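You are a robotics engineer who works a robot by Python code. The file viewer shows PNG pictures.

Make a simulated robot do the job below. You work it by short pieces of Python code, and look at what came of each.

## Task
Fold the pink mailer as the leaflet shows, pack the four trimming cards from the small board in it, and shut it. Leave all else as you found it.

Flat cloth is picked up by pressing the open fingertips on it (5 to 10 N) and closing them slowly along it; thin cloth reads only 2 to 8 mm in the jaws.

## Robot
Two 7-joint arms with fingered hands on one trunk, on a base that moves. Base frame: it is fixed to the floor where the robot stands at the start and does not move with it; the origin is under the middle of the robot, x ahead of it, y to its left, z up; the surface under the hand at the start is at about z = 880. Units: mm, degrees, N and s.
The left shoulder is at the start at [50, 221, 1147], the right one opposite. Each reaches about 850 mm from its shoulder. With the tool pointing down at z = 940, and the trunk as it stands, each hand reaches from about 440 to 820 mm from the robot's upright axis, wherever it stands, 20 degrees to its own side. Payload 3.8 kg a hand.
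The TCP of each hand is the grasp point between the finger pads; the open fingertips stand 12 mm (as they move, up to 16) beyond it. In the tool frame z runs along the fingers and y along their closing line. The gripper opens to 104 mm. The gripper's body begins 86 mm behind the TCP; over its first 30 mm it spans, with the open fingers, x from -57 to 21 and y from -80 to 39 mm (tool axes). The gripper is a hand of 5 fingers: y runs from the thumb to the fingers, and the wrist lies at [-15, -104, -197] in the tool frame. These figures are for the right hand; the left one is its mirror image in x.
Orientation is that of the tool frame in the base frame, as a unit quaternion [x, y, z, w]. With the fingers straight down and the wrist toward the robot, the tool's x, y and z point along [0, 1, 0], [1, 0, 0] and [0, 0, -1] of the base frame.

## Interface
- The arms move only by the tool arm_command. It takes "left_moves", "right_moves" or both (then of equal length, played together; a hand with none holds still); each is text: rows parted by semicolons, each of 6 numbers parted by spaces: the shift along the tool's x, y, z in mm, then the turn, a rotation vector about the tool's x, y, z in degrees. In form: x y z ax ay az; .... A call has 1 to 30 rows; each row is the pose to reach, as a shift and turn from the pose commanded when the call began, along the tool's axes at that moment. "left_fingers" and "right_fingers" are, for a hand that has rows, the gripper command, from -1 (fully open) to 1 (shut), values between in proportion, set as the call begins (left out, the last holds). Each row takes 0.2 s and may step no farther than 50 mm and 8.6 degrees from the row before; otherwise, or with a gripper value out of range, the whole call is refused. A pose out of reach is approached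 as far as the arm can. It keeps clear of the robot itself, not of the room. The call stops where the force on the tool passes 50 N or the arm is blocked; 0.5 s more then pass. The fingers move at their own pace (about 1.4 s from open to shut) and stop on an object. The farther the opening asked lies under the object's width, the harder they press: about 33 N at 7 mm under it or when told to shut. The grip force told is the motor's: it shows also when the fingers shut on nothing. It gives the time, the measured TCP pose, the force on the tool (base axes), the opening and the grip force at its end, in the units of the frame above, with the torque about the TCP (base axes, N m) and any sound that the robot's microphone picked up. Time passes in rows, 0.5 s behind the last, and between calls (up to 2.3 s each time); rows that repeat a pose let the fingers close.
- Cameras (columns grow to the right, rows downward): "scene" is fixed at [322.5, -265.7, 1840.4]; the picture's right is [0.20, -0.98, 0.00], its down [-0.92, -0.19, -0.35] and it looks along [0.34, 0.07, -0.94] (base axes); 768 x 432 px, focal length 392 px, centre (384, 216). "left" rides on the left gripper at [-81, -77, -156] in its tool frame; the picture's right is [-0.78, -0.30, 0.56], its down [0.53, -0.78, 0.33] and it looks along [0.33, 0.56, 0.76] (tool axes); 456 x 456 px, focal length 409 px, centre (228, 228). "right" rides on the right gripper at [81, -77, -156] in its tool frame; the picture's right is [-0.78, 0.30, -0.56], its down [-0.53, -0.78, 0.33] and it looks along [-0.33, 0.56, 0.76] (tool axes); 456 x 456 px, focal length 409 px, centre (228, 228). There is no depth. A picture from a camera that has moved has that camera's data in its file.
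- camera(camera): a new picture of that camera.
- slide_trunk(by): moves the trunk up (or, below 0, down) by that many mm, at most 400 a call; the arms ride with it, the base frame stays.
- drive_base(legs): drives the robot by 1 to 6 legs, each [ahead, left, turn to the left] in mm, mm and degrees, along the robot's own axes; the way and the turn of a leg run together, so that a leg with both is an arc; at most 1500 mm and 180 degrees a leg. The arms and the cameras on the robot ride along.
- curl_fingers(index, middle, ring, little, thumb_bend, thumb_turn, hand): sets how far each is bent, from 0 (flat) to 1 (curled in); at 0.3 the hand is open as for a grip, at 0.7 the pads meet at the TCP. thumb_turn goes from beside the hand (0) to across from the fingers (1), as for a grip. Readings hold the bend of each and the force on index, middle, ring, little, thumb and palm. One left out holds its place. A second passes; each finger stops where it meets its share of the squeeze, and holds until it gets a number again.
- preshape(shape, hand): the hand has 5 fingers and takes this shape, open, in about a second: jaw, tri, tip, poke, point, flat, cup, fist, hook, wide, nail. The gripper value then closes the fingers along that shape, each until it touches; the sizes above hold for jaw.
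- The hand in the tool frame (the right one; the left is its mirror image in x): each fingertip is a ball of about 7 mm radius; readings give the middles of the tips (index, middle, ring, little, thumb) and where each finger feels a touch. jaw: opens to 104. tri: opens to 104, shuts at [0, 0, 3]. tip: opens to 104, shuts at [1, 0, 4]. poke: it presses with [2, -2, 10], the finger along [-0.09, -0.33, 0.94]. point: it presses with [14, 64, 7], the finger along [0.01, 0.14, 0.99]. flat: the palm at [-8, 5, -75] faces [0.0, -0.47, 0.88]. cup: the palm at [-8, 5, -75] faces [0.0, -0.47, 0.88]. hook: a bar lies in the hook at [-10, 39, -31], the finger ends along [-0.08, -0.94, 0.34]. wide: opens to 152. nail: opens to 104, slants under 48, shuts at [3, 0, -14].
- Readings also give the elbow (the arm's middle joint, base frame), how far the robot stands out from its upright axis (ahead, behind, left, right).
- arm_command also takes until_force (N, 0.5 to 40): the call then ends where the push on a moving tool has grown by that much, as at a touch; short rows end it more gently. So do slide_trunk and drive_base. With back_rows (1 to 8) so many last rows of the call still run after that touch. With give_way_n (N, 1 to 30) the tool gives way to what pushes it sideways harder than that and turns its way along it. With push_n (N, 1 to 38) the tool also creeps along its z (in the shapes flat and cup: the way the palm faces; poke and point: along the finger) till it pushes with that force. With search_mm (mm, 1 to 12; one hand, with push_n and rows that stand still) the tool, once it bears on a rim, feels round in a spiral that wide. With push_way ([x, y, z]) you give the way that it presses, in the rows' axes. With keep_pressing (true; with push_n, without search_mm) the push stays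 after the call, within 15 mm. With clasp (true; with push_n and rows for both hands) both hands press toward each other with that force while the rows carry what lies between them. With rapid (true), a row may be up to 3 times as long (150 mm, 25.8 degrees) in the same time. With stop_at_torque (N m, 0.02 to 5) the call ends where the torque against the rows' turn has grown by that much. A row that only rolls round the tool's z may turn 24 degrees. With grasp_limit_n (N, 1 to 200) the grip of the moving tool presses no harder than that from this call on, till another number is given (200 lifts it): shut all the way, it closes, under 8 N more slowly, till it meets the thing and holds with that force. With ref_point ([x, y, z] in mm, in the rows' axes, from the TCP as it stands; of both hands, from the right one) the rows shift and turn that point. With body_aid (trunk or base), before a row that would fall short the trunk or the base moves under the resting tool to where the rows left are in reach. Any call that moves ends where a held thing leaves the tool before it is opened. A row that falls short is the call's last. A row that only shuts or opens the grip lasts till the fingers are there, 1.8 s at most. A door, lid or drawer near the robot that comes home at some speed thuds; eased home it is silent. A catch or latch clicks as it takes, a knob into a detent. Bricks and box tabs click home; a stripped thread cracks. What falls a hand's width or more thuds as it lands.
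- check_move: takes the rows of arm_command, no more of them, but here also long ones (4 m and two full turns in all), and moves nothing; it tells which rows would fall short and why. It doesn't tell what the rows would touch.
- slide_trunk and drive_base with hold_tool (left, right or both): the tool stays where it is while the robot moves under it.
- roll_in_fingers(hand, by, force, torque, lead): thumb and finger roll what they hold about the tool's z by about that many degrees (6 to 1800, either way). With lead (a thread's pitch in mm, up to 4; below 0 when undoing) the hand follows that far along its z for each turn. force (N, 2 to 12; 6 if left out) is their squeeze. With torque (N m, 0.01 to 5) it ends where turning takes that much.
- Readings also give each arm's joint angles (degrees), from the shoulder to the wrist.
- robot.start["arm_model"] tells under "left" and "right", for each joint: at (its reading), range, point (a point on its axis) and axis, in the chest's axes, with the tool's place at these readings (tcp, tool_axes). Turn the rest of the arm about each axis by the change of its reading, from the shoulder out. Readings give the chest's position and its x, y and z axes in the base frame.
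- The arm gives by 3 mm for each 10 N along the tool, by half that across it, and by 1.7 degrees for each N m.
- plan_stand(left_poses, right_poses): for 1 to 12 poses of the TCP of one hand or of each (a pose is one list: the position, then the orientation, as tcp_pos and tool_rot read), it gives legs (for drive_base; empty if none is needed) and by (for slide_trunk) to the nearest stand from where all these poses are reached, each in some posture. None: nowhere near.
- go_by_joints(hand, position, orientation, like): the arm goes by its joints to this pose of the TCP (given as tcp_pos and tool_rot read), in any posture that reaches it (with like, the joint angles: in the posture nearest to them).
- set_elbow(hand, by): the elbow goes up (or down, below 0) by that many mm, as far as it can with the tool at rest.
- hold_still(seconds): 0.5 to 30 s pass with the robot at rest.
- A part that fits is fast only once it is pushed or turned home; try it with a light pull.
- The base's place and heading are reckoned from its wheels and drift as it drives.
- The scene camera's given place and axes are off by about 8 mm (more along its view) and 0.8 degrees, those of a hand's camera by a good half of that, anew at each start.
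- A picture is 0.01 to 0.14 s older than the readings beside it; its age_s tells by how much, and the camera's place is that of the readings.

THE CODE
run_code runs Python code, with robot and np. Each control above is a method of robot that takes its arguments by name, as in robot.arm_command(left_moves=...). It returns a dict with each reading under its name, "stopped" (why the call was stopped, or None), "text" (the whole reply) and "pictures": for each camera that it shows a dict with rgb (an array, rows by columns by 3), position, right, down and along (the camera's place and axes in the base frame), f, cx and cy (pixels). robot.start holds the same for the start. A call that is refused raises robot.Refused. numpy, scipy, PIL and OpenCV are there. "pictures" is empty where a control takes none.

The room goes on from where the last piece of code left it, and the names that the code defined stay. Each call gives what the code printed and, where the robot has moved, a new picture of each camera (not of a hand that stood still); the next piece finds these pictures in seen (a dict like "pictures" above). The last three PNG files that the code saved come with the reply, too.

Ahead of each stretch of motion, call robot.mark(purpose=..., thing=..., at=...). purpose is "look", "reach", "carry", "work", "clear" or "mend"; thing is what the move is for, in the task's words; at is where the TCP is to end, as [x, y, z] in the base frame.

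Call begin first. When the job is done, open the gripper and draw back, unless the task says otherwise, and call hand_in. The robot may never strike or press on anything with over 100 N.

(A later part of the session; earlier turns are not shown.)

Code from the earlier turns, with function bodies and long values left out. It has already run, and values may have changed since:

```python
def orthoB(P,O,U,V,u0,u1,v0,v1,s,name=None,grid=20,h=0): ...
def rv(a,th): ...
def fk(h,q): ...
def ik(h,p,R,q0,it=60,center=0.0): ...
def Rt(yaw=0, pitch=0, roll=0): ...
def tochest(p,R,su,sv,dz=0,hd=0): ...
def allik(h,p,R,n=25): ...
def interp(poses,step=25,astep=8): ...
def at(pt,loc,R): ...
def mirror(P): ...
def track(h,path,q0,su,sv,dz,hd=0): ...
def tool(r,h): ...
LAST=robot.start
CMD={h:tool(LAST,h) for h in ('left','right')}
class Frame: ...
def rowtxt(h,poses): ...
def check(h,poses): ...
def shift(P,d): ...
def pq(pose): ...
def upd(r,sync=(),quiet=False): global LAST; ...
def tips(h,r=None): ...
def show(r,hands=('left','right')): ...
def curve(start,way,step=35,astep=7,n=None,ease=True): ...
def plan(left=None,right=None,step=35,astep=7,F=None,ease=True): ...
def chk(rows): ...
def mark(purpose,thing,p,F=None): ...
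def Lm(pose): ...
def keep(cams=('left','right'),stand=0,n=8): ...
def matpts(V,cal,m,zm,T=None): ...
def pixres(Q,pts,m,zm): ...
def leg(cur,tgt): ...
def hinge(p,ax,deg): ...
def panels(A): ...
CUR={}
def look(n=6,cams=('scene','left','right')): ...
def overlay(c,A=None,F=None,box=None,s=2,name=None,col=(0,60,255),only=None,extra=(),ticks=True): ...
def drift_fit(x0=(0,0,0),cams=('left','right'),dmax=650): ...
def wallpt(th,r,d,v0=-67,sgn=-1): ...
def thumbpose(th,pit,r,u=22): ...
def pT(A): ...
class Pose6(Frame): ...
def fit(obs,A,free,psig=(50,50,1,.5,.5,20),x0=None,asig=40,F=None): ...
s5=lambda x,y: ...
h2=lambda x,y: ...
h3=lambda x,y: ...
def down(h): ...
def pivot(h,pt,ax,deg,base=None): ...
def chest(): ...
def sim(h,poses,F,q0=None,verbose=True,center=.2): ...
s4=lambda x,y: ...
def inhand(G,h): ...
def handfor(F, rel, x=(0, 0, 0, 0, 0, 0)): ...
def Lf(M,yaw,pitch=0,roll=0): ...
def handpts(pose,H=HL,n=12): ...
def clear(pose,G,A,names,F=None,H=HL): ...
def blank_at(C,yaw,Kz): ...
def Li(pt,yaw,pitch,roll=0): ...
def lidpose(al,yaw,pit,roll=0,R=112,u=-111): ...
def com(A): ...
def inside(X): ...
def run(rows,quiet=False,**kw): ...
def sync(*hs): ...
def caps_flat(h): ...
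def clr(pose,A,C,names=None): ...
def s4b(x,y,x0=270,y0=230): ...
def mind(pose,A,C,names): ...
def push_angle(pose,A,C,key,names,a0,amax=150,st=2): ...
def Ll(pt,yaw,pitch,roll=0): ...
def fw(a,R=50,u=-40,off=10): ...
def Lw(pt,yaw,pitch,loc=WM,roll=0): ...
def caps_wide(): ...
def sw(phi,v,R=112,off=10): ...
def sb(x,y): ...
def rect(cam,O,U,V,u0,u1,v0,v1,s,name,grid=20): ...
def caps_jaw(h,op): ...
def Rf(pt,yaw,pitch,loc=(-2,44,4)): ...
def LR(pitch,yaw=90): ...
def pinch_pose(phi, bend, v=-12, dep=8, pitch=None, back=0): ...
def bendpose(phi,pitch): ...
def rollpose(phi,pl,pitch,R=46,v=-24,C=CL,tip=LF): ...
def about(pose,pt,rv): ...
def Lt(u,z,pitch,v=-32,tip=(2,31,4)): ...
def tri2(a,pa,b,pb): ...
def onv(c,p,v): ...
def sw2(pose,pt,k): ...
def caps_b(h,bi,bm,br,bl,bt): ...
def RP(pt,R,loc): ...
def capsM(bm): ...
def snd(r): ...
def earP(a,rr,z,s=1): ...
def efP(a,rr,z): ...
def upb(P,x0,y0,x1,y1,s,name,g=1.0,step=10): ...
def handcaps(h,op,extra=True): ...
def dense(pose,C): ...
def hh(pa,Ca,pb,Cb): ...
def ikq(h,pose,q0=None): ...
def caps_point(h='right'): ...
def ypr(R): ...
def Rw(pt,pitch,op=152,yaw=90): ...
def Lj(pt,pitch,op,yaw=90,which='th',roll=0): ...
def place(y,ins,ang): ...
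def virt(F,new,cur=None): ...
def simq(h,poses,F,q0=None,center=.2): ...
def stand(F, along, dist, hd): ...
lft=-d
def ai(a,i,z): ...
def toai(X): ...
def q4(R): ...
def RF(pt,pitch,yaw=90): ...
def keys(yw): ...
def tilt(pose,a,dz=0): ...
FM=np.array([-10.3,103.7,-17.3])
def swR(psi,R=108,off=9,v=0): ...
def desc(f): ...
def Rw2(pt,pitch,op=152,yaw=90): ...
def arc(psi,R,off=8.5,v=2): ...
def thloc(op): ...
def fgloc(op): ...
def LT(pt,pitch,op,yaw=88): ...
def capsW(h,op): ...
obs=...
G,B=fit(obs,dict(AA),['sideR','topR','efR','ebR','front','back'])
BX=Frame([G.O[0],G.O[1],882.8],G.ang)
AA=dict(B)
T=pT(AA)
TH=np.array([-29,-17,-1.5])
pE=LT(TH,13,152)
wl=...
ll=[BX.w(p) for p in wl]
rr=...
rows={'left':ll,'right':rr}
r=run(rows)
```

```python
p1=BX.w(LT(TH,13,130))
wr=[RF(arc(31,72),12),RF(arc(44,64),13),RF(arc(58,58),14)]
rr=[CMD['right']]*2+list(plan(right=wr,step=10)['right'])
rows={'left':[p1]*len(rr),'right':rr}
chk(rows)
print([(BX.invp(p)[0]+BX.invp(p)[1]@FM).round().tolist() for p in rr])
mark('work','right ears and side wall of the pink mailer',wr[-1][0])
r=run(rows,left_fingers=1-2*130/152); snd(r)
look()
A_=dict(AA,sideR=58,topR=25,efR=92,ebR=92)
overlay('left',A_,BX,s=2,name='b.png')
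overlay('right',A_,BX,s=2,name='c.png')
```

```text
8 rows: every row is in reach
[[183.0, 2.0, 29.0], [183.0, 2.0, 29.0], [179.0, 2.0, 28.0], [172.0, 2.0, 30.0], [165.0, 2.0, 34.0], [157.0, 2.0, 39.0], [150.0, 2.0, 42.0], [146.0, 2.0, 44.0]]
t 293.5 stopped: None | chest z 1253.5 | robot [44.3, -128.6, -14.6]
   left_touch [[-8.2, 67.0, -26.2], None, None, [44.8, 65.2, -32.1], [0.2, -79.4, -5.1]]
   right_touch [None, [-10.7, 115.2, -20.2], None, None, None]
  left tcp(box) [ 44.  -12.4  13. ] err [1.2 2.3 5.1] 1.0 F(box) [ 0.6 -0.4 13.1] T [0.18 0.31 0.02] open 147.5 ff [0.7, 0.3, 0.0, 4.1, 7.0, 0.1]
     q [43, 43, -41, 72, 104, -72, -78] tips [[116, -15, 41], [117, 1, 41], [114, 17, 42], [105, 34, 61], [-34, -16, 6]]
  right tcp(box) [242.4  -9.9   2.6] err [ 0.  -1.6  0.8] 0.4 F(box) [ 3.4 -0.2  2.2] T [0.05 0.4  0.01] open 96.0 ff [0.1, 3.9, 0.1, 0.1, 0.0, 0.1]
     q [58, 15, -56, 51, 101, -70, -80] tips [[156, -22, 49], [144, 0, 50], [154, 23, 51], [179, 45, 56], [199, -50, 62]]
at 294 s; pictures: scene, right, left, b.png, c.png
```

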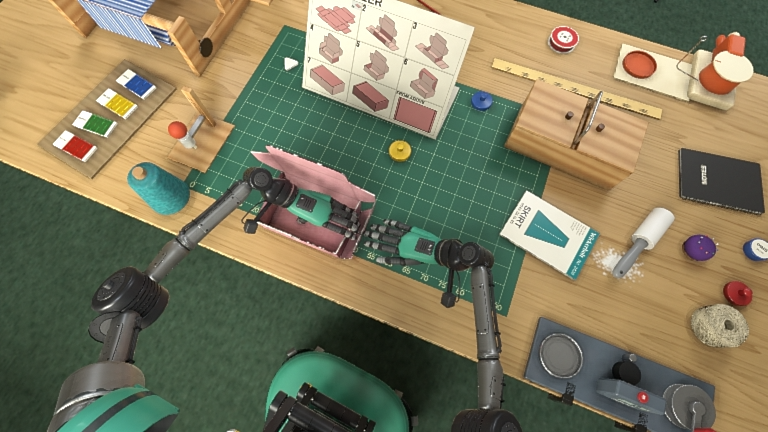

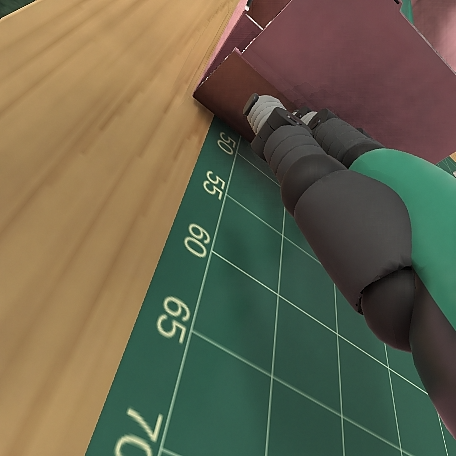

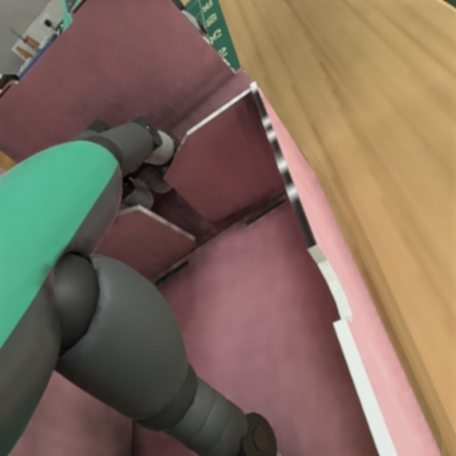

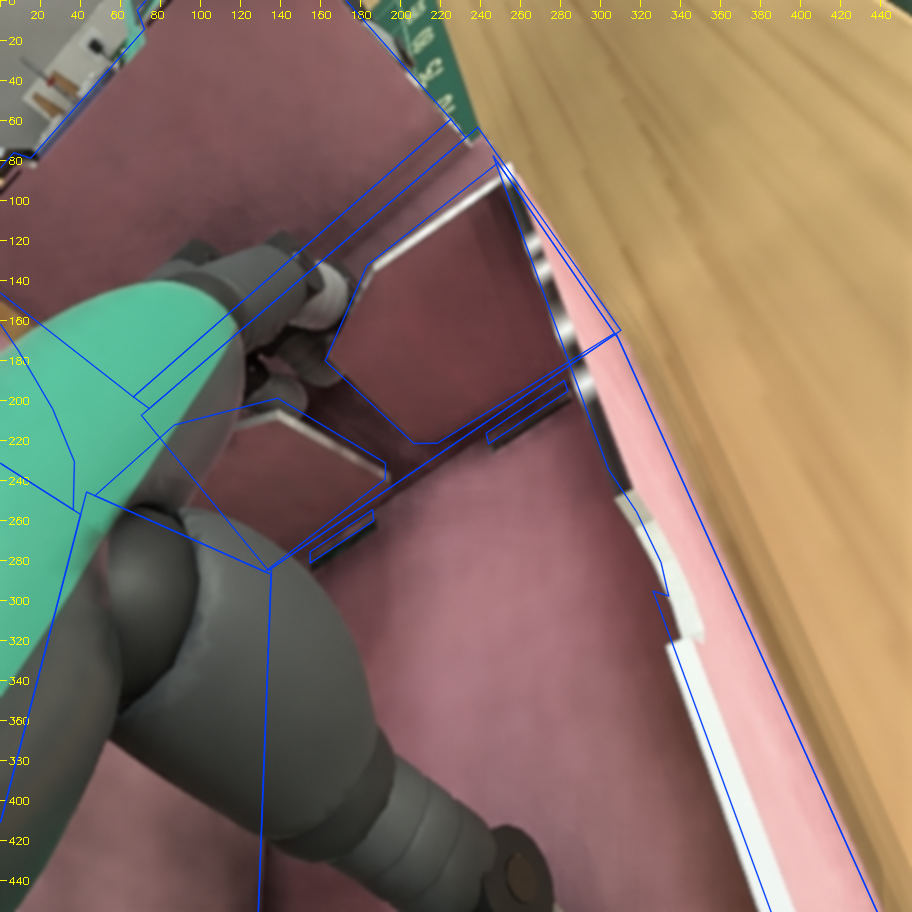

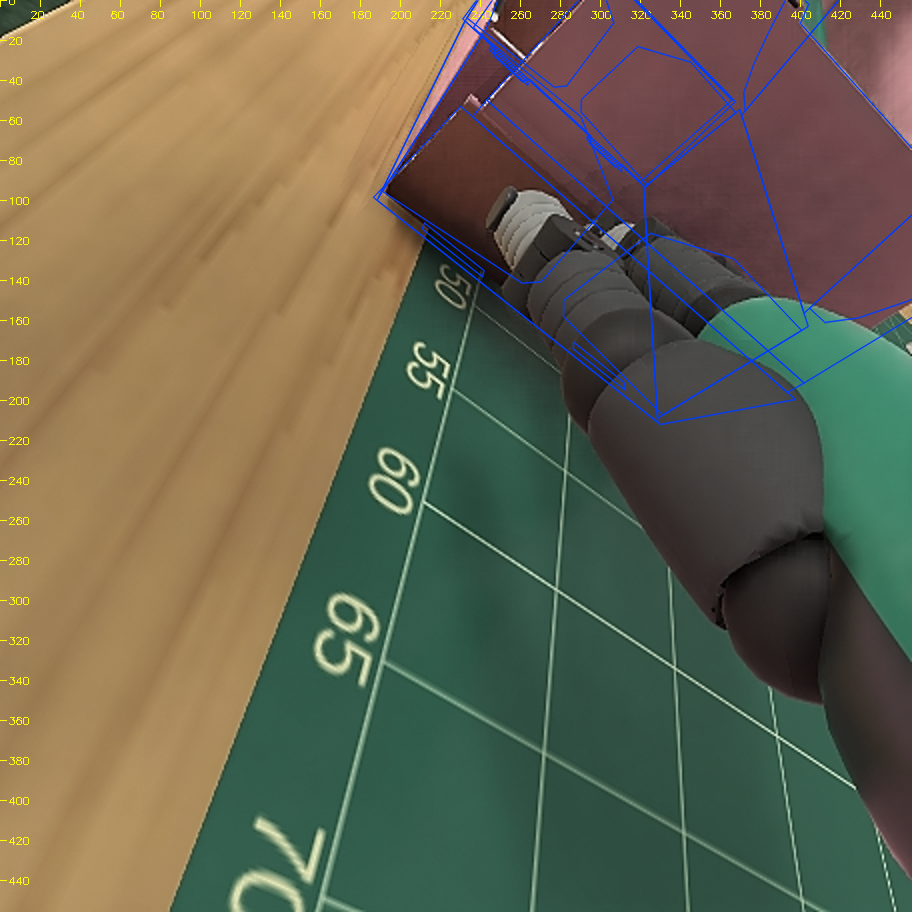

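```python
print(LAST['left_fingertips'])
TH=np.array([-35,-17,-2.])
ll=[BX.w(LT(TH+np.array([0,0,dz]),p_,152)) for p_,dz in ((14.5,-1),(17.5,-1),(21,-0.5),(24.5,0),(27,0))]
rows={'left':ll}
chk(rows)
for pl in ll:
    a=BX.invp(pl)
    m=clr(a,dict(AA,sideR=60,topR=25,efR=87,ebR=87),capsW('left',152),['sideL','innL','topL','front','back','lid','wingL','wingR','tuck','efR','ebR','sideR','innR'])
    print(a[0].round(),'fg',(a[0]+a[1]@fgloc(152)).round(),sorted([(float(v.split()[0]),k,v) for k,v in m.items()])[:3])
mark('clear','right ears of the pink mailer',BX.invp(ll[-1])[0])
r=run(rows,left_fingers=-1); snd(r)
look()
A_=dict(AA,sideR=58,topR=25,efR=87,ebR=87)
overlay('left',A_,BX,s=2,name='b.png')
```

```text
[[-4.8, 76.6, -10.6], [11.1, 78.0, -10.0], [27.5, 75.8, -10.9], [44.2, 72.1, -30.9], [-0.2, -77.6, -11.0]]
5 rows: every row is in reach
[ 49. -14.   4.] fg [126.  -1.  37.] [(-5.0, 'l', '-5 ebR@0.1'), (-5.0, 'm', '-5 sideR@0.0'), (-2.0, 'i', '-2 sideR@0.0')]
[ 49. -14.   8.] fg [124.  -1.  45.] [(-1.0, 'l', '-1 ebR@0.0'), (0.0, 'i', '0 efR@0.5'), (1.0, 'r', '1 ebR@0.4')]
[ 48. -14.  14.] fg [121.  -1.  55.] [(1.0, 'i', '1 efR@0.0'), (2.0, 'r', '2 ebR@0.0'), (6.0, 'm', '6 efR@0.0')]
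[ 47. -14.  19.] fg [117.  -1.  65.] [(5.0, 'i', '5 efR@0.0'), (7.0, 'r', '7 ebR@0.0'), (11.0, 'm', '11 efR@0.0')]
[ 46. -14.  23.] fg [114.  -1.  72.] [(10.0, 'i', '10 efR@0.0'), (13.0, 'r', '13 ebR@0.0'), (16.0, 'm', '16 efR@0.0')]
t 295.1 stopped: None | chest z 1253.5 | robot [44.3, -128.6, -14.6]
   left_touch [None, None, None, None, [1.6, -86.5, -11.2]]
   right_touch [None, [-11.1, 112.8, -18.5], None, None, None]
  left tcp(box) [ 45.4 -12.7  27.6] err [-0.3  1.7  4.9] 1.3 F(box) [ 0.9 -1.3 13.4] T [-0.05  1.09  0.08] open 152.0 ff [0.0, 0.0, 0.1, 0.0, 13.5, 0.0]
     q [39, 42, -35, 67, 114, -75, -87] tips [[114, -17, 78], [114, 0, 77], [111, 16, 79], [97, 35, 95], [-37, -15, 5]]
  right tcp(box) [243.5  -8.5   1.8] err [ 1.1 -0.2 -0. ] 0.5 F(box) [3.5 0.2 2.5] T [-0.03  0.35 -0.04] open 96.0 ff [0.1, 4.0, 0.1, 0.0, 0.0, 0.0]
     q [58, 15, -56, 50, 100, -70, -80] tips [[157, -21, 48], [146, 2, 46], [155, 24, 50], [179, 46, 54], [201, -49, 61]]
at 295 s; pictures: scene, left, b.png
```

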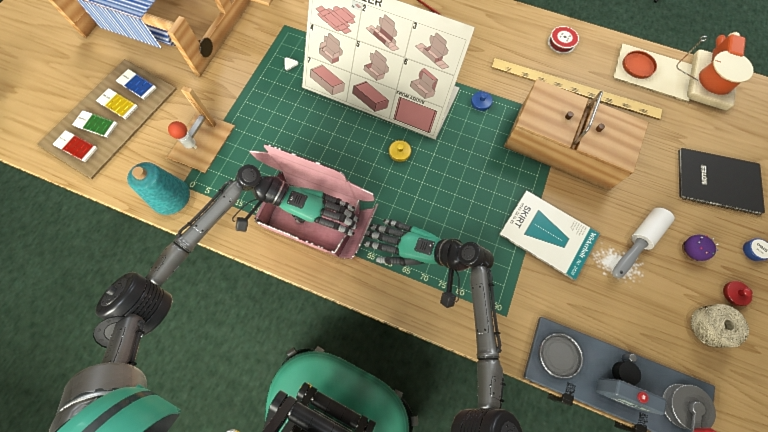

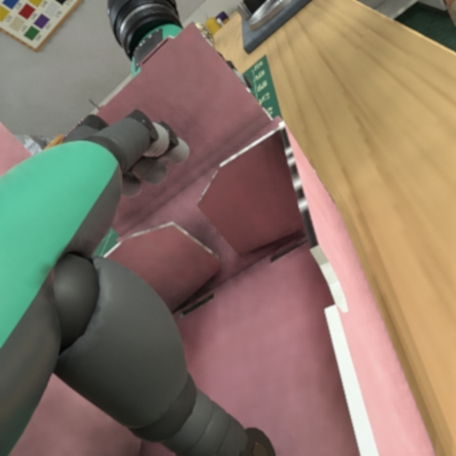

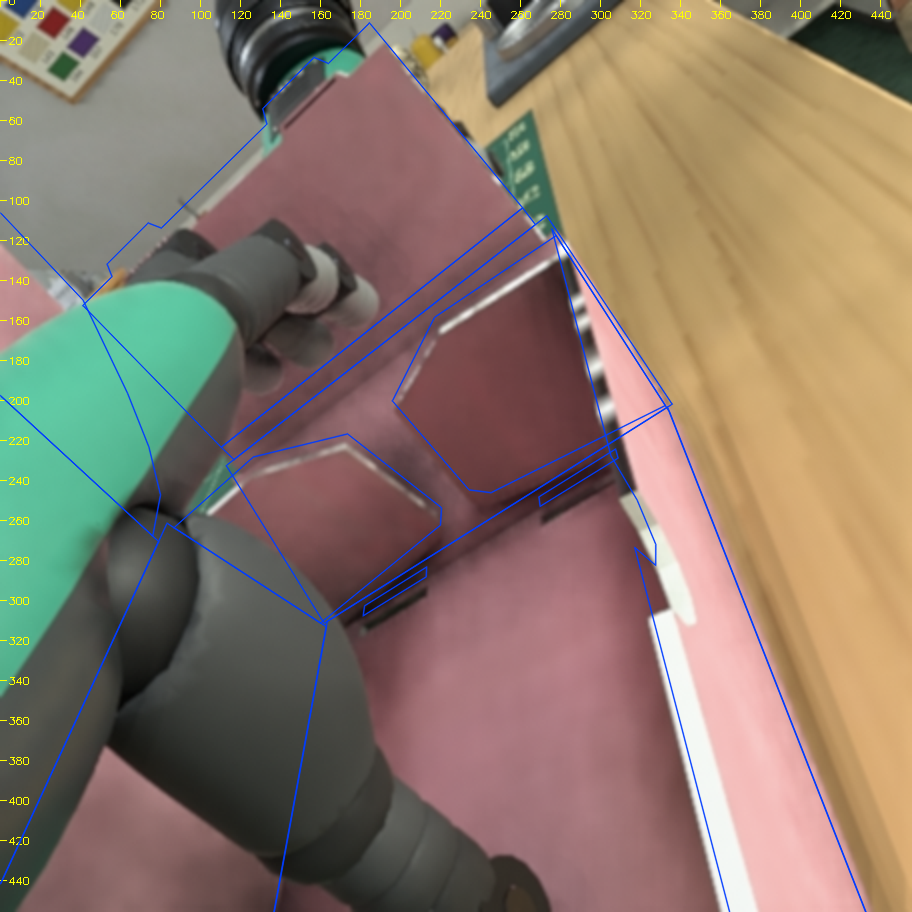

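```python
obs=[('left',(221,165),'efR',(143,-126.5,-1.2)),('left',(199,201),'efR',(168,-112,-1.2)),('left',(282,126),'efR',(105.5,-128,-1.2)),
('left',(306,241),'floor',(101.75,-49)),('left',(271,260),'floor',(101.75,-22)),('left',(213.5,296),'floor',(101.75,22)),('left',(181,315),'floor',(101.75,49)),
('left',(194,21),'innR',(240,-62)),('left',(172,223),'ebR',(168,112,-1.2)),('left',(122,238),'ebR',(143,126.5,-1.2)),('left',(280,117),'sideR',(172,-68.5))]
G,B=fit(obs,dict(AA,sideR=52,efR=85,ebR=85),['sideR','topR','efR','ebR','front','back'],psig=(50,50,0.5,0.3,0.3,5))
print(G.O,G.ang,BX.inv(G.O))
overlay('left',B,G,s=2,name='b.png')
```

```text
pose [-8.2  3.2 -0.6  0.1  0.3 -1.3] {'sideR': '51.7±1.5', 'topR': '28.1±4.9', 'efR': '81.2±1.4', 'ebR': '86.0±1.4', 'front': '84.6±0.7', 'back': '83.9±0.6'} res [-1.4 -1.9 -0.6  0.3 -0.3  0.3  4.2 -1.8 -0.   1.9 -0.5  0.3 -0.   0.  -0.  -0.2 -1.2  0.8  0.9 -1.6  0.1  0.4]
[618.5  -16.44 882.18] -10.572379501932119 [-8.18  3.16 -0.62]
at 295 s; pictures: b.png
```

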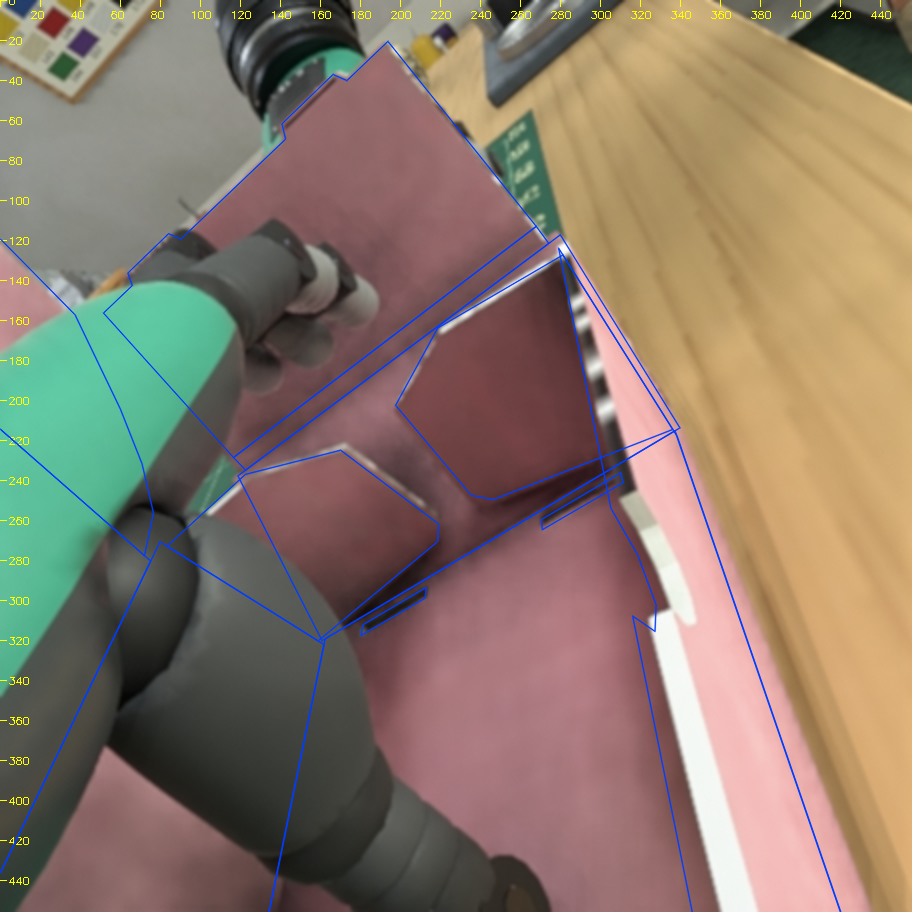

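```python
BX=Frame(BX.p((-8,1,0)),-9.5); AA.update(sideR=52,topR=26,efR=83,ebR=85)
thc=BX.invp(CMD['left']); thc=thc[0]+thc[1]@thloc(152); print(thc)
ll=[]
for op,p_,z_ in ((110,26.5,-2.5),(93,26,-1.5),(76,25,-1.5),(59,24,-1),(42,23,-1),(27,22,0),(24,22,1)):
    ll.append(BX.w(LT((thc[0]+1,thc[1],z_),p_,op)))
cR=BX.invp(CMD['right']); t0=cR[0]+cR[1]@FM; print(t0)
tp=[t0+np.array([0,0,2]),t0+np.array([0,0,4]),t0+np.array([-1,0,5]),t0+np.array([-3,0,6]),np.array(arc(62,60)),np.array(arc(70,58)),np.array(arc(78,57)),np.array(arc(85,56)),np.array(arc(89,56))]
rr=[BX.w(RF(p,14)) for p in tp]
ll=ll+[ll[-1]]*(len(rr)-len(ll))
rows={'left':ll,'right':rr}
chk(rows)
print(np.round(tp))
a=BX.invp(ll[-1]); print(a[0],clr(a,AA,handcaps('left',24),['sideL','innL','topL','front','back','lid','wingL','tuck']))
```

```text
[-26.94 -18.09  -2.  ]
[153.94   1.54  43.68]
9 rows: every row is in reach
[[154.   2.  46.]
 [154.   2.  48.]
 [153.   2.  49.]
 [151.   2.  50.]
 [144.   2.  48.]
 [136.   2.  51.]
 [128.   2.  53.]
 [121.   2.  54.]
 [117.   2.  55.]]
[ -9.45 -17.72  10.9 ] {'i': '38 front@0.0', 'm': '55 front@0.0', 'r': '48 lid@3.0', 'l': '31 lid@3.0', 't': '28 innL@2.0', 'e': '20 innL@0.5', 'p': '30 lid@1.0', 'b1': '40 topL@2.0', 'b2': '29 lid@1.0', 'w': '20 wingL@0.6', 'cam': '52 sideL@0.0'}
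at 295 s; pictures: scene
```

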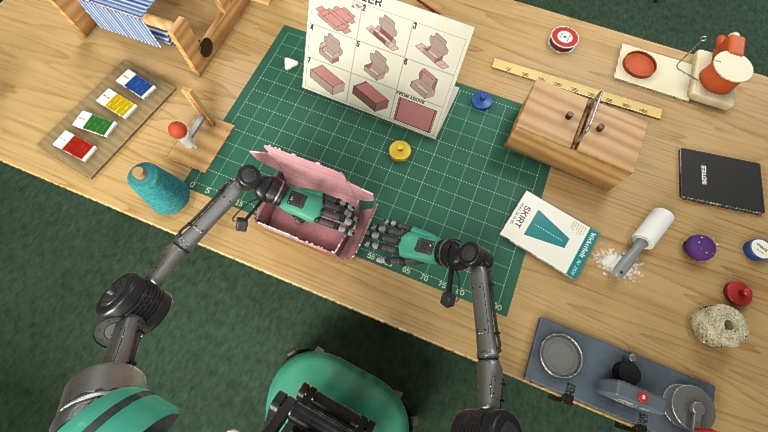

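```python
ll=[]
for op,z_ in ((110,-2.5),(93,-1.5),(76,-1.5),(59,-1.5),(42,-1),(27,0),(24,1)):
    ll.append(BX.w(LT((thc[0]+1,thc[1],z_),27,op)))
tp=[t0+np.array([0,0,2]),t0+np.array([0,0,4]),t0+np.array([-1,0,5]),t0+np.array([-3,0,6]),np.array(arc(62,63)),np.array(arc(70,62)),np.array(arc(78,61)),np.array(arc(85,60)),np.array(arc(88,60))]
rr=[BX.w(RF(p,14)) for p in tp]
ll=ll+[ll[-1]]*(len(rr)-len(ll))
rows={'left':ll,'right':rr}
chk(rows)
mark('work','right side wall of the pink mailer',BX.invp(rr[-1])[0])
r=run(rows,left_fingers=1-2*24/152); snd(r)
look()
A_=dict(AA,sideR=88,topR=25,efR=90,ebR=90)
overlay('left',A_,BX,s=2,name='b.png')
overlay('right',A_,BX,s=2,name='c.png')
overlay('scene',A_,BX,box=(220,130,460,300),s=4,name='a.png')
```

```text
9 rows: every row is in reach
t 297.5 stopped: None | chest z 1252.3 | robot [44.4, -128.7, -14.6]
  left tcp(box) [ -9.6 -17.7   9.9] err [ 0.8  0.1 -2.4] 0.4 F(box) [0.5 0.4 0.2] T [-0.04 -0.01  0.01] open 20.0 ff [0.0, 0.0, 0.0, 0.1, 0.0, 0.0]
     q [39, 42, -32, 56, 116, -83, -96] tips [[-1, -22, 13], [0, -6, 13], [7, 9, 19], [3, 26, 31], [-12, -19, 13]]
  right tcp(box) [214.4  -8.   14.8] err [-0.6  0.3 -2. ] 0.4 F(box) [-0.2 -0.7  0.8] T [ 0.02 -0.01 -0.01] open 96.0 ff [0.1, 0.1, 0.1, 0.1, 0.0, 0.1]
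     q [59, 12, -57, 52, 98, -68, -76] tips [[127, -20, 61], [116, 4, 58], [125, 24, 62], [150, 46, 67], [171, -48, 74]]
at 298 s; pictures: scene, right, left, b.png, c.png, a.png
```

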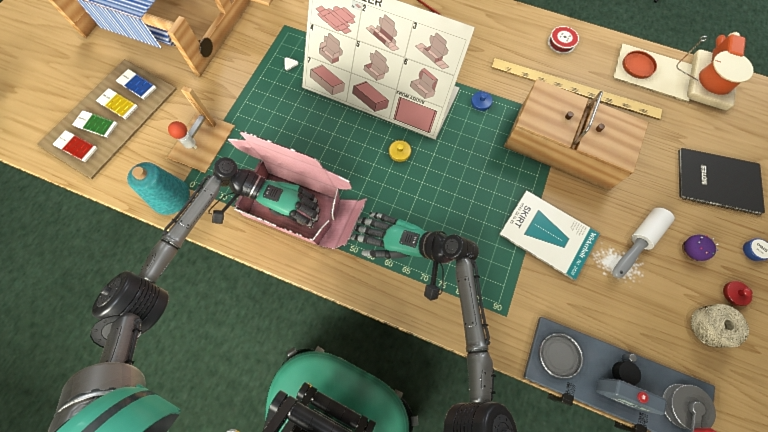

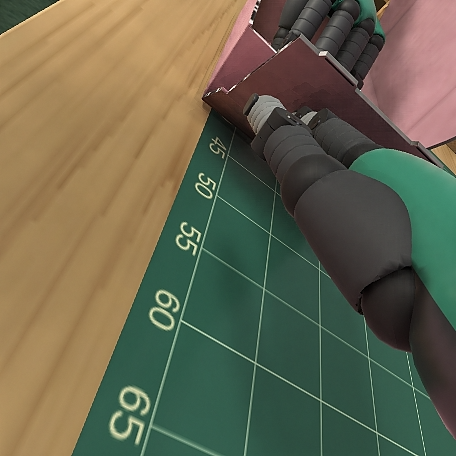

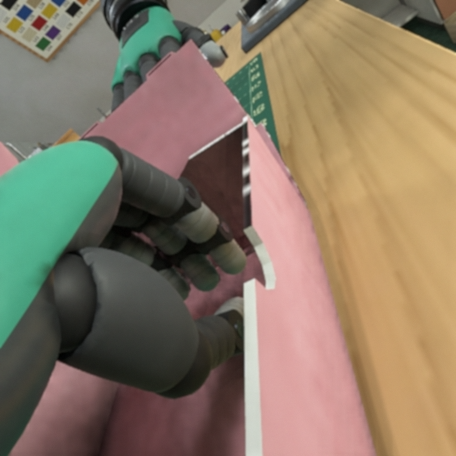

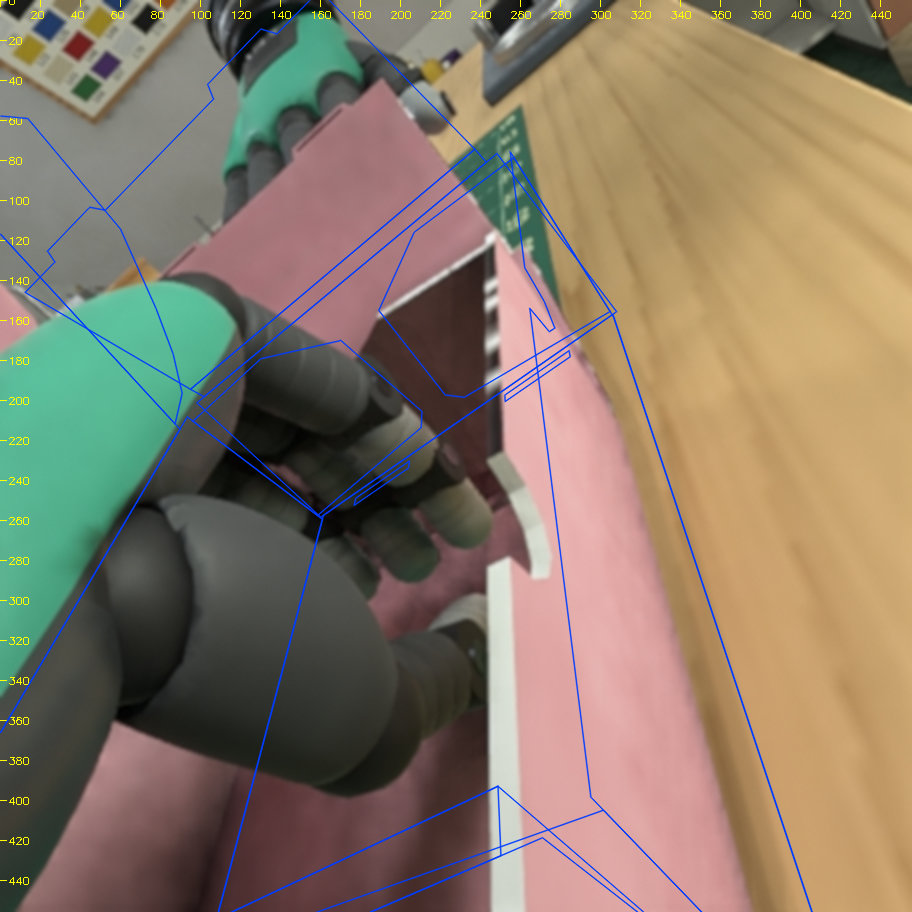

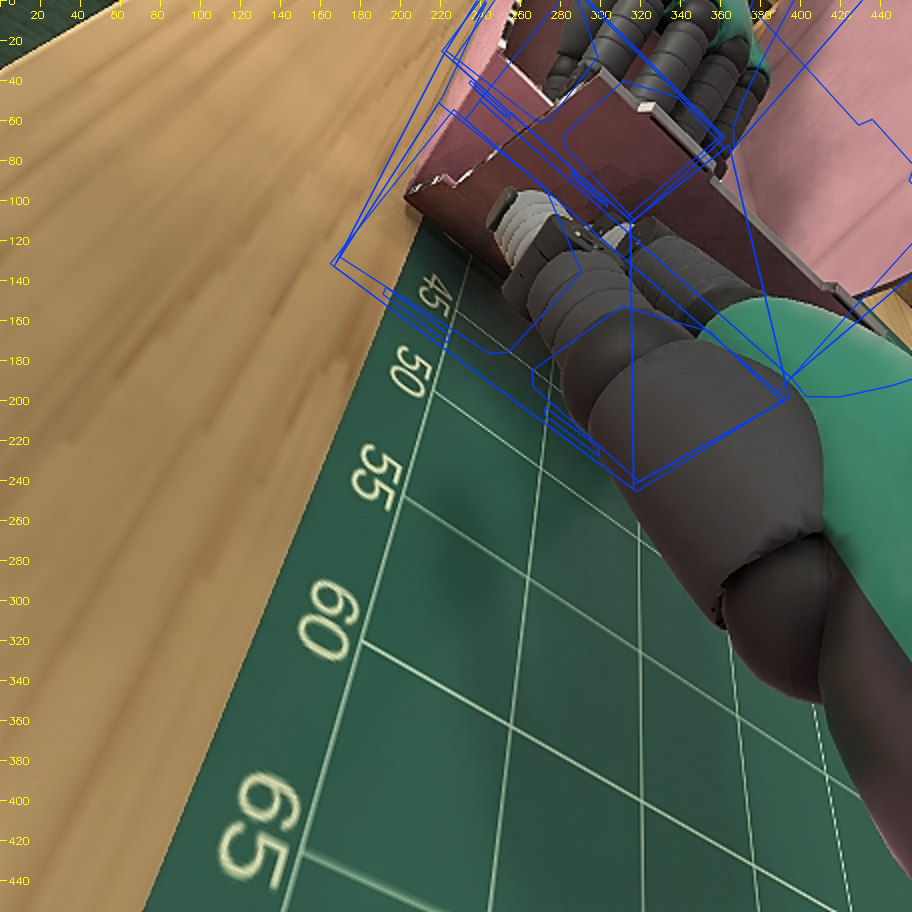

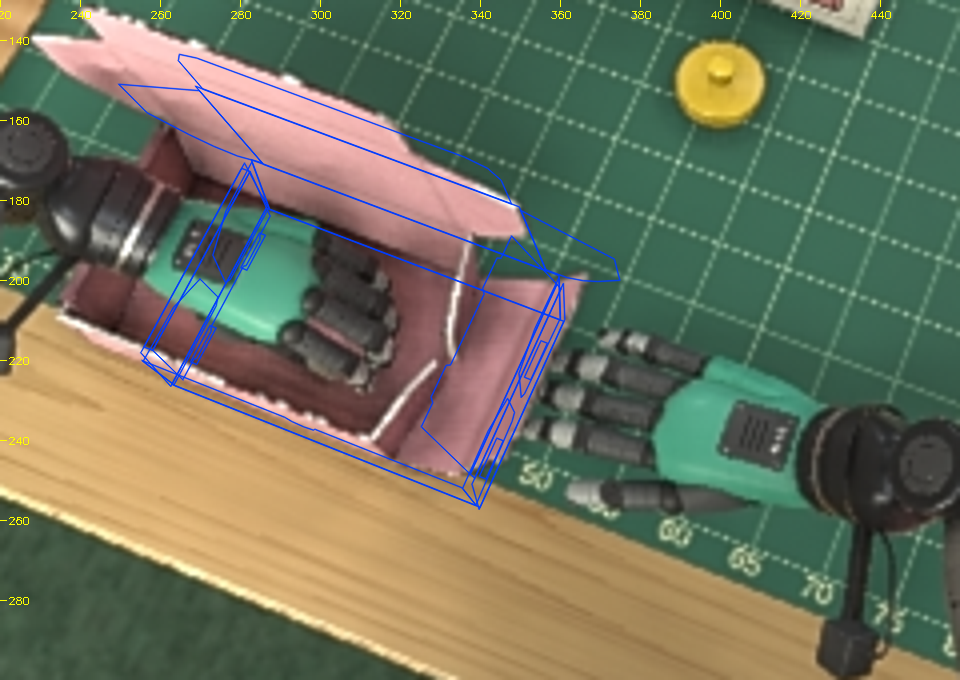

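```python
print(LAST['left_fingertips'],LAST['left_bend'])
upb(CUR['scene'],215,120,385,260,6,'a.png')
upb(CUR['left'],70,20,330,300,3,'b.png')
upb(CUR['right'],190,0,456,170,4,'c.png')
```

```text
[[-5.1, 9.3, 0.9], [11.0, 10.6, 1.5], [26.5, 20.2, -0.3], [43.0, 22.0, -12.1], [-0.9, -0.9, -4.2]] [0.71, 0.7, 0.61, 0.61, 0.83, 1.0]
at 298 s; pictures: a.png, b.png, c.png
```

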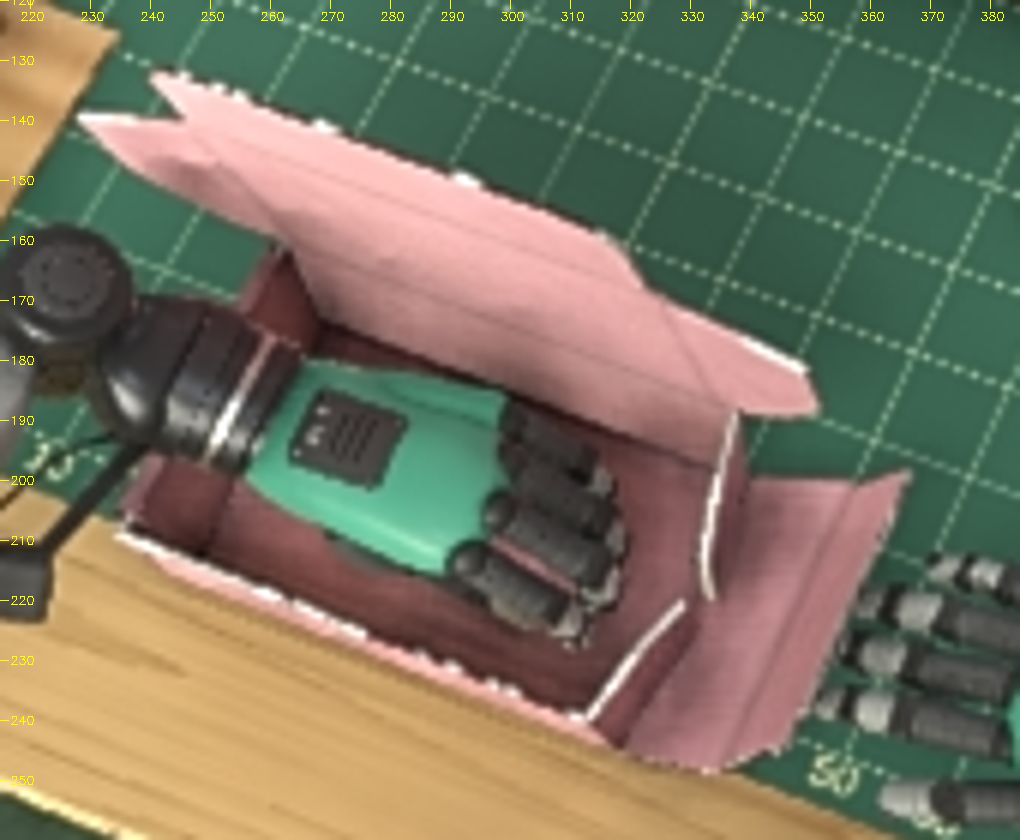

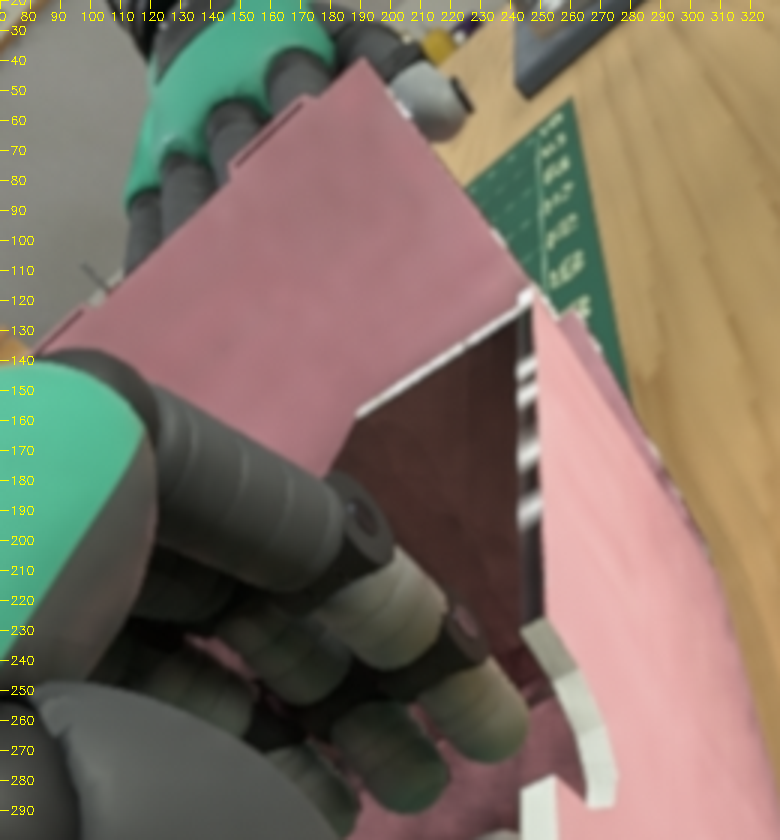

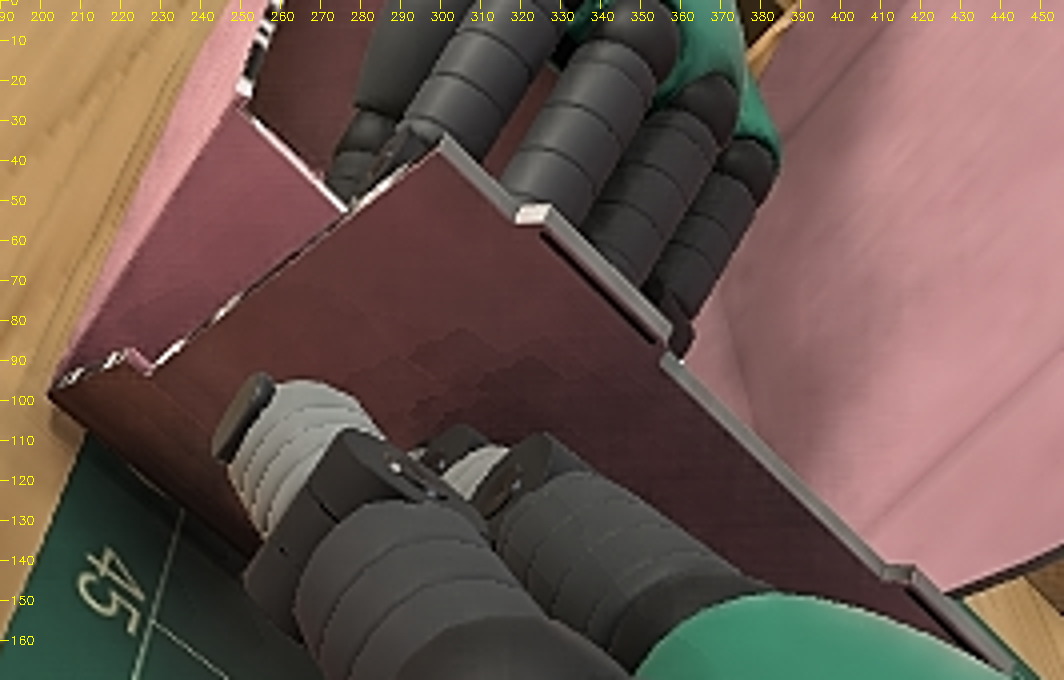

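```python
obs=[('left',(189,158),'efR',(143,-126.5,-1.2)),('left',(245,120),'efR',(105.5,-128,-1.2)),('left',(191,39),'innR',(240,-62)),('left',(263,124),'sideR',(172,-68.5)),
('left',(248,227.5),'front',(10,-130,-1.2)),('left',(249,280),'front',(-10,-130,-1.2)),
('right',(251,27),'efR',(105.5,-128,-1.2)),('right',(300.5,36),'innR',(240,-62,-1.2)),('right',(323,53.5),'innR',(241.7,-46,-1.2)),('right',(356.5,86),'innR',(241.7,-24,-1.2)),('right',(415,143),'innR',(241.7,24,-1.2)),
('right',(203,98),'sideR',(108,-68.5,-1.2)),('right',(222,88),'sideR',(172,-68.5,-1.2)),
('scene',(366.5,198.5),'innR',(240,62)),('scene',(346,244),'innR',(240,-62)),('scene',(357.5,200),'sideR',(172,68.5)),('scene',(333.5,249),'sideR',(172,-68.5)),('scene',(337.5,188.5),'ebR',(105.5,128,-1.2)),
('scene',(312.5,240),'efR',(105.5,-128,-1.2)),('scene',(329,220.5),'efR',(168,-112,-1.2)),('scene',(333,219.5),'ebR',(168,112,-1.2)),('scene',(234.5,209),'front',(-105.5,-130,-1.2))]
G,B=fit(obs,dict(AA,sideR=35,topR=28,efR=80,ebR=80),['sideR','topR','efR','ebR','front','back'],psig=(80,50,0.5,0.5,0.5,20))
print(G.O,G.ang,BX.inv(G.O))
BX=Frame([G.O[0],G.O[1],882.8],G.ang); AA=dict(B)
T=pT(AA)
for pn,q in [('innR',(240,0,-1.2)),('sideR',(172,0,-1.2)),('efR',(163,-69.5,-1.2)),('ebR',(163,69.5,-1.2))]: print(pn,(T[pn]@np.array([*q,1]))[:3])
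print(np.array([BX.inv(t) for t in tips('right')]).round(1))
print(np.array([BX.inv(t) for t in tips('left')]).round(1))
print(BX.invp(CMD['left']),BX.invp(CMD['right'])[0]); print(toai(BX.O))
overlay('scene',AA,BX,box=(180,110,420,280),s=4,name='a.png')
overlay('left',AA,BX,s=2,name='b.png')
overlay('right',AA,BX,s=2,name='c.png')
```

```text
pose [-62.6   8.2   0.4  -0.6   0.    0. ] {'sideR': '38.1±0.7', 'topR': '24.3±1.2', 'efR': '78.9±1.2', 'ebR': '77.1±1.1', 'front': '84.8±0.6', 'back': '92.8±2.5'} res [-1.2 -0.1  0.5  0.4 -0.6 -0.3 -1.5 -0.5  0.2  2.4  0.5 -1.  -4.2 -1.  -3.3 -3.6  0.2  0.3 -1.7 -0.9  0.1  1.9 -5.6 -0.6 -4.2 -0.2  1.9 -4.8  0.3
 -1.9 -0.3 -1.   3.8 -2.2 -0.9  5.   2.4 -1.5  1.4 -1.9  0.3 -8.5 -1.3 -1.8]
[634.79  44.08 883.18] -9.45992791635078 [-62.56   8.23   0.38]
innR [190.85   0.    99.25]
sideR [159.09   0.    38.57]
efR [117.73 -11.26   7.58]
ebR [119.52  11.17  -0.23]
[[189.8 -28.8  60.7]
 [179.   -4.8  58.5]
 [188.   15.9  62.1]
 [212.4  38.1  67.2]
 [233.8 -56.9  73.6]]
[[ 61.8 -30.8  13.4]
 [ 62.7 -14.6  13.4]
 [ 69.9   1.1  19.4]
 [ 65.6  17.5  30.7]
 [ 50.3 -26.9  13.2]]
(array([ 52.17, -26.02,  12.3 ]), array([[-0.03,  0.89,  0.45],
       [ 1.  ,  0.03,  0.02],
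       [ 0.  ,  0.45, -0.89]])) [277.57 -16.73  16.79]
Traceback (most recent call last):
  File "code246", line 14, in <module>
    print(BX.invp(CMD['left']),BX.invp(CMD['right'])[0]); print(toai(BX.O))
                                                                ~~~~^^^^^^
  File "code188", line 4, in toai
    def toai(X): X=np.array(X)[:2]-EDGE[0][:2]; return np.array([X@lft,X@n]).round()
                                                                       ~^~
ValueError: matmul: Input operand 1 does not have enough dimensions (has 0, gufunc core with signature (n?,k),(k,m?)->(n?,m?) requires 1)
at 298 s; pictures: none, as the robot has not moved
```

```python
n=np.array([lft[1],-lft[0]]); print(toai((44.3,-128.6)),toai(BX.O))
AA.update(back=85,ebR=79,efR=79)
wl=[(np.array([46,-24,22.]),LR(25,88)),(np.array([10,-17,32.]),LR(16,88)),(np.array([-30,-11,30.]),LR(7,88))]
rows=plan(left=wl,step=22)
chk(rows)
for pl in rows['left']:
    a=BX.invp(pl)
    m=clr(a,AA,handcaps('left',24),['sideL','innL','topL','front','back','lid','wingL','wingR','tuck'])
    print(a[0].round(),sorted([(float(v.split()[0]),k,v) for k,v in m.items()])[:3])
mark('mend','floor of the pink mailer (hold it down)',wl[-1][0])
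r=run(rows); snd(r)
look()
overlay('scene',AA,BX,box=(180,110,420,280),s=4,name='a.png')
overlay('left',AA,BX,s=2,name='b.png')
print(LAST['left_fingertips'])
```

```text
[-211. -373.] [ 65. 177.]
6 rows: every row is in reach
[ 48. -25.  20.] [(27.0, 'w', '27 wingL@1.0'), (30.0, 'e', '30 front@0.0'), (32.0, 'i', '32 front@0.0')]
[ 32. -21.  28.] [(21.0, 'w', '21 wingL@1.0'), (29.0, 'b2', '29 lid@1.0'), (31.0, 'p', '31 lid@1.0')]
[ 15. -18.  32.] [(20.0, 'w', '20 wingL@0.9'), (25.0, 'b2', '25 lid@1.0'), (27.0, 'p', '27 lid@1.0')]
[ -3. -15.  32.] [(18.0, 'w', '18 wingL@0.6'), (22.0, 'b2', '22 lid@1.0'), (23.0, 'p', '23 lid@1.0')]
[-21. -12.  31.] [(16.0, 'w', '16 wingL@0.4'), (19.0, 'b2', '19 lid@1.0'), (20.0, 'p', '20 lid@1.0')]
[-30. -11.  30.] [(15.0, 'w', '15 wingL@0.4'), (18.0, 'b2', '18 lid@1.0'), (18.0, 't', '18 innL@2.0')]
t 299.5 stopped: None | chest z 1252.4 | robot [44.3, -128.6, -14.6]
  left tcp(box) [-28.5 -10.1  26.2] err [ 1.5  0.9 -3.8] 0.5 F(box) [-0.3 -0.  -0.6] T [-0.    0.02  0.  ] open 23.5 ff [0.1, 0.0, 0.1, 0.0, 0.0, 0.1]
     q [49, 49, -39, 56, 104, -86, -90] tips [[-9, -16, 25], [-9, 1, 25], [-9, 17, 29], [-10, 34, 41], [-48, -11, 20]]
  right tcp(box) [276.5 -18.1  16.2] err [-1.1 -1.4 -0.6] 0.3 F(box) [-0.4 -0.2  0.1] T [ 0.02 -0.04  0.  ] open 96.0 ff [0.1, 0.0, 0.0, 0.0, 0.0, 0.1]
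     q [59, 12, -57, 52, 98, -68, -75] tips [[189, -30, 62], [181, -7, 52], [188, 14, 63], [212, 37, 68], [233, -58, 75]]
[[-6.2, 19.3, 4.2], [10.9, 19.1, 4.1], [26.5, 20.2, -0.3], [43.0, 22.0, -12.1], [0.1, -19.7, 3.3]]
at 300 s; pictures: scene, left, a.png, b.png
```

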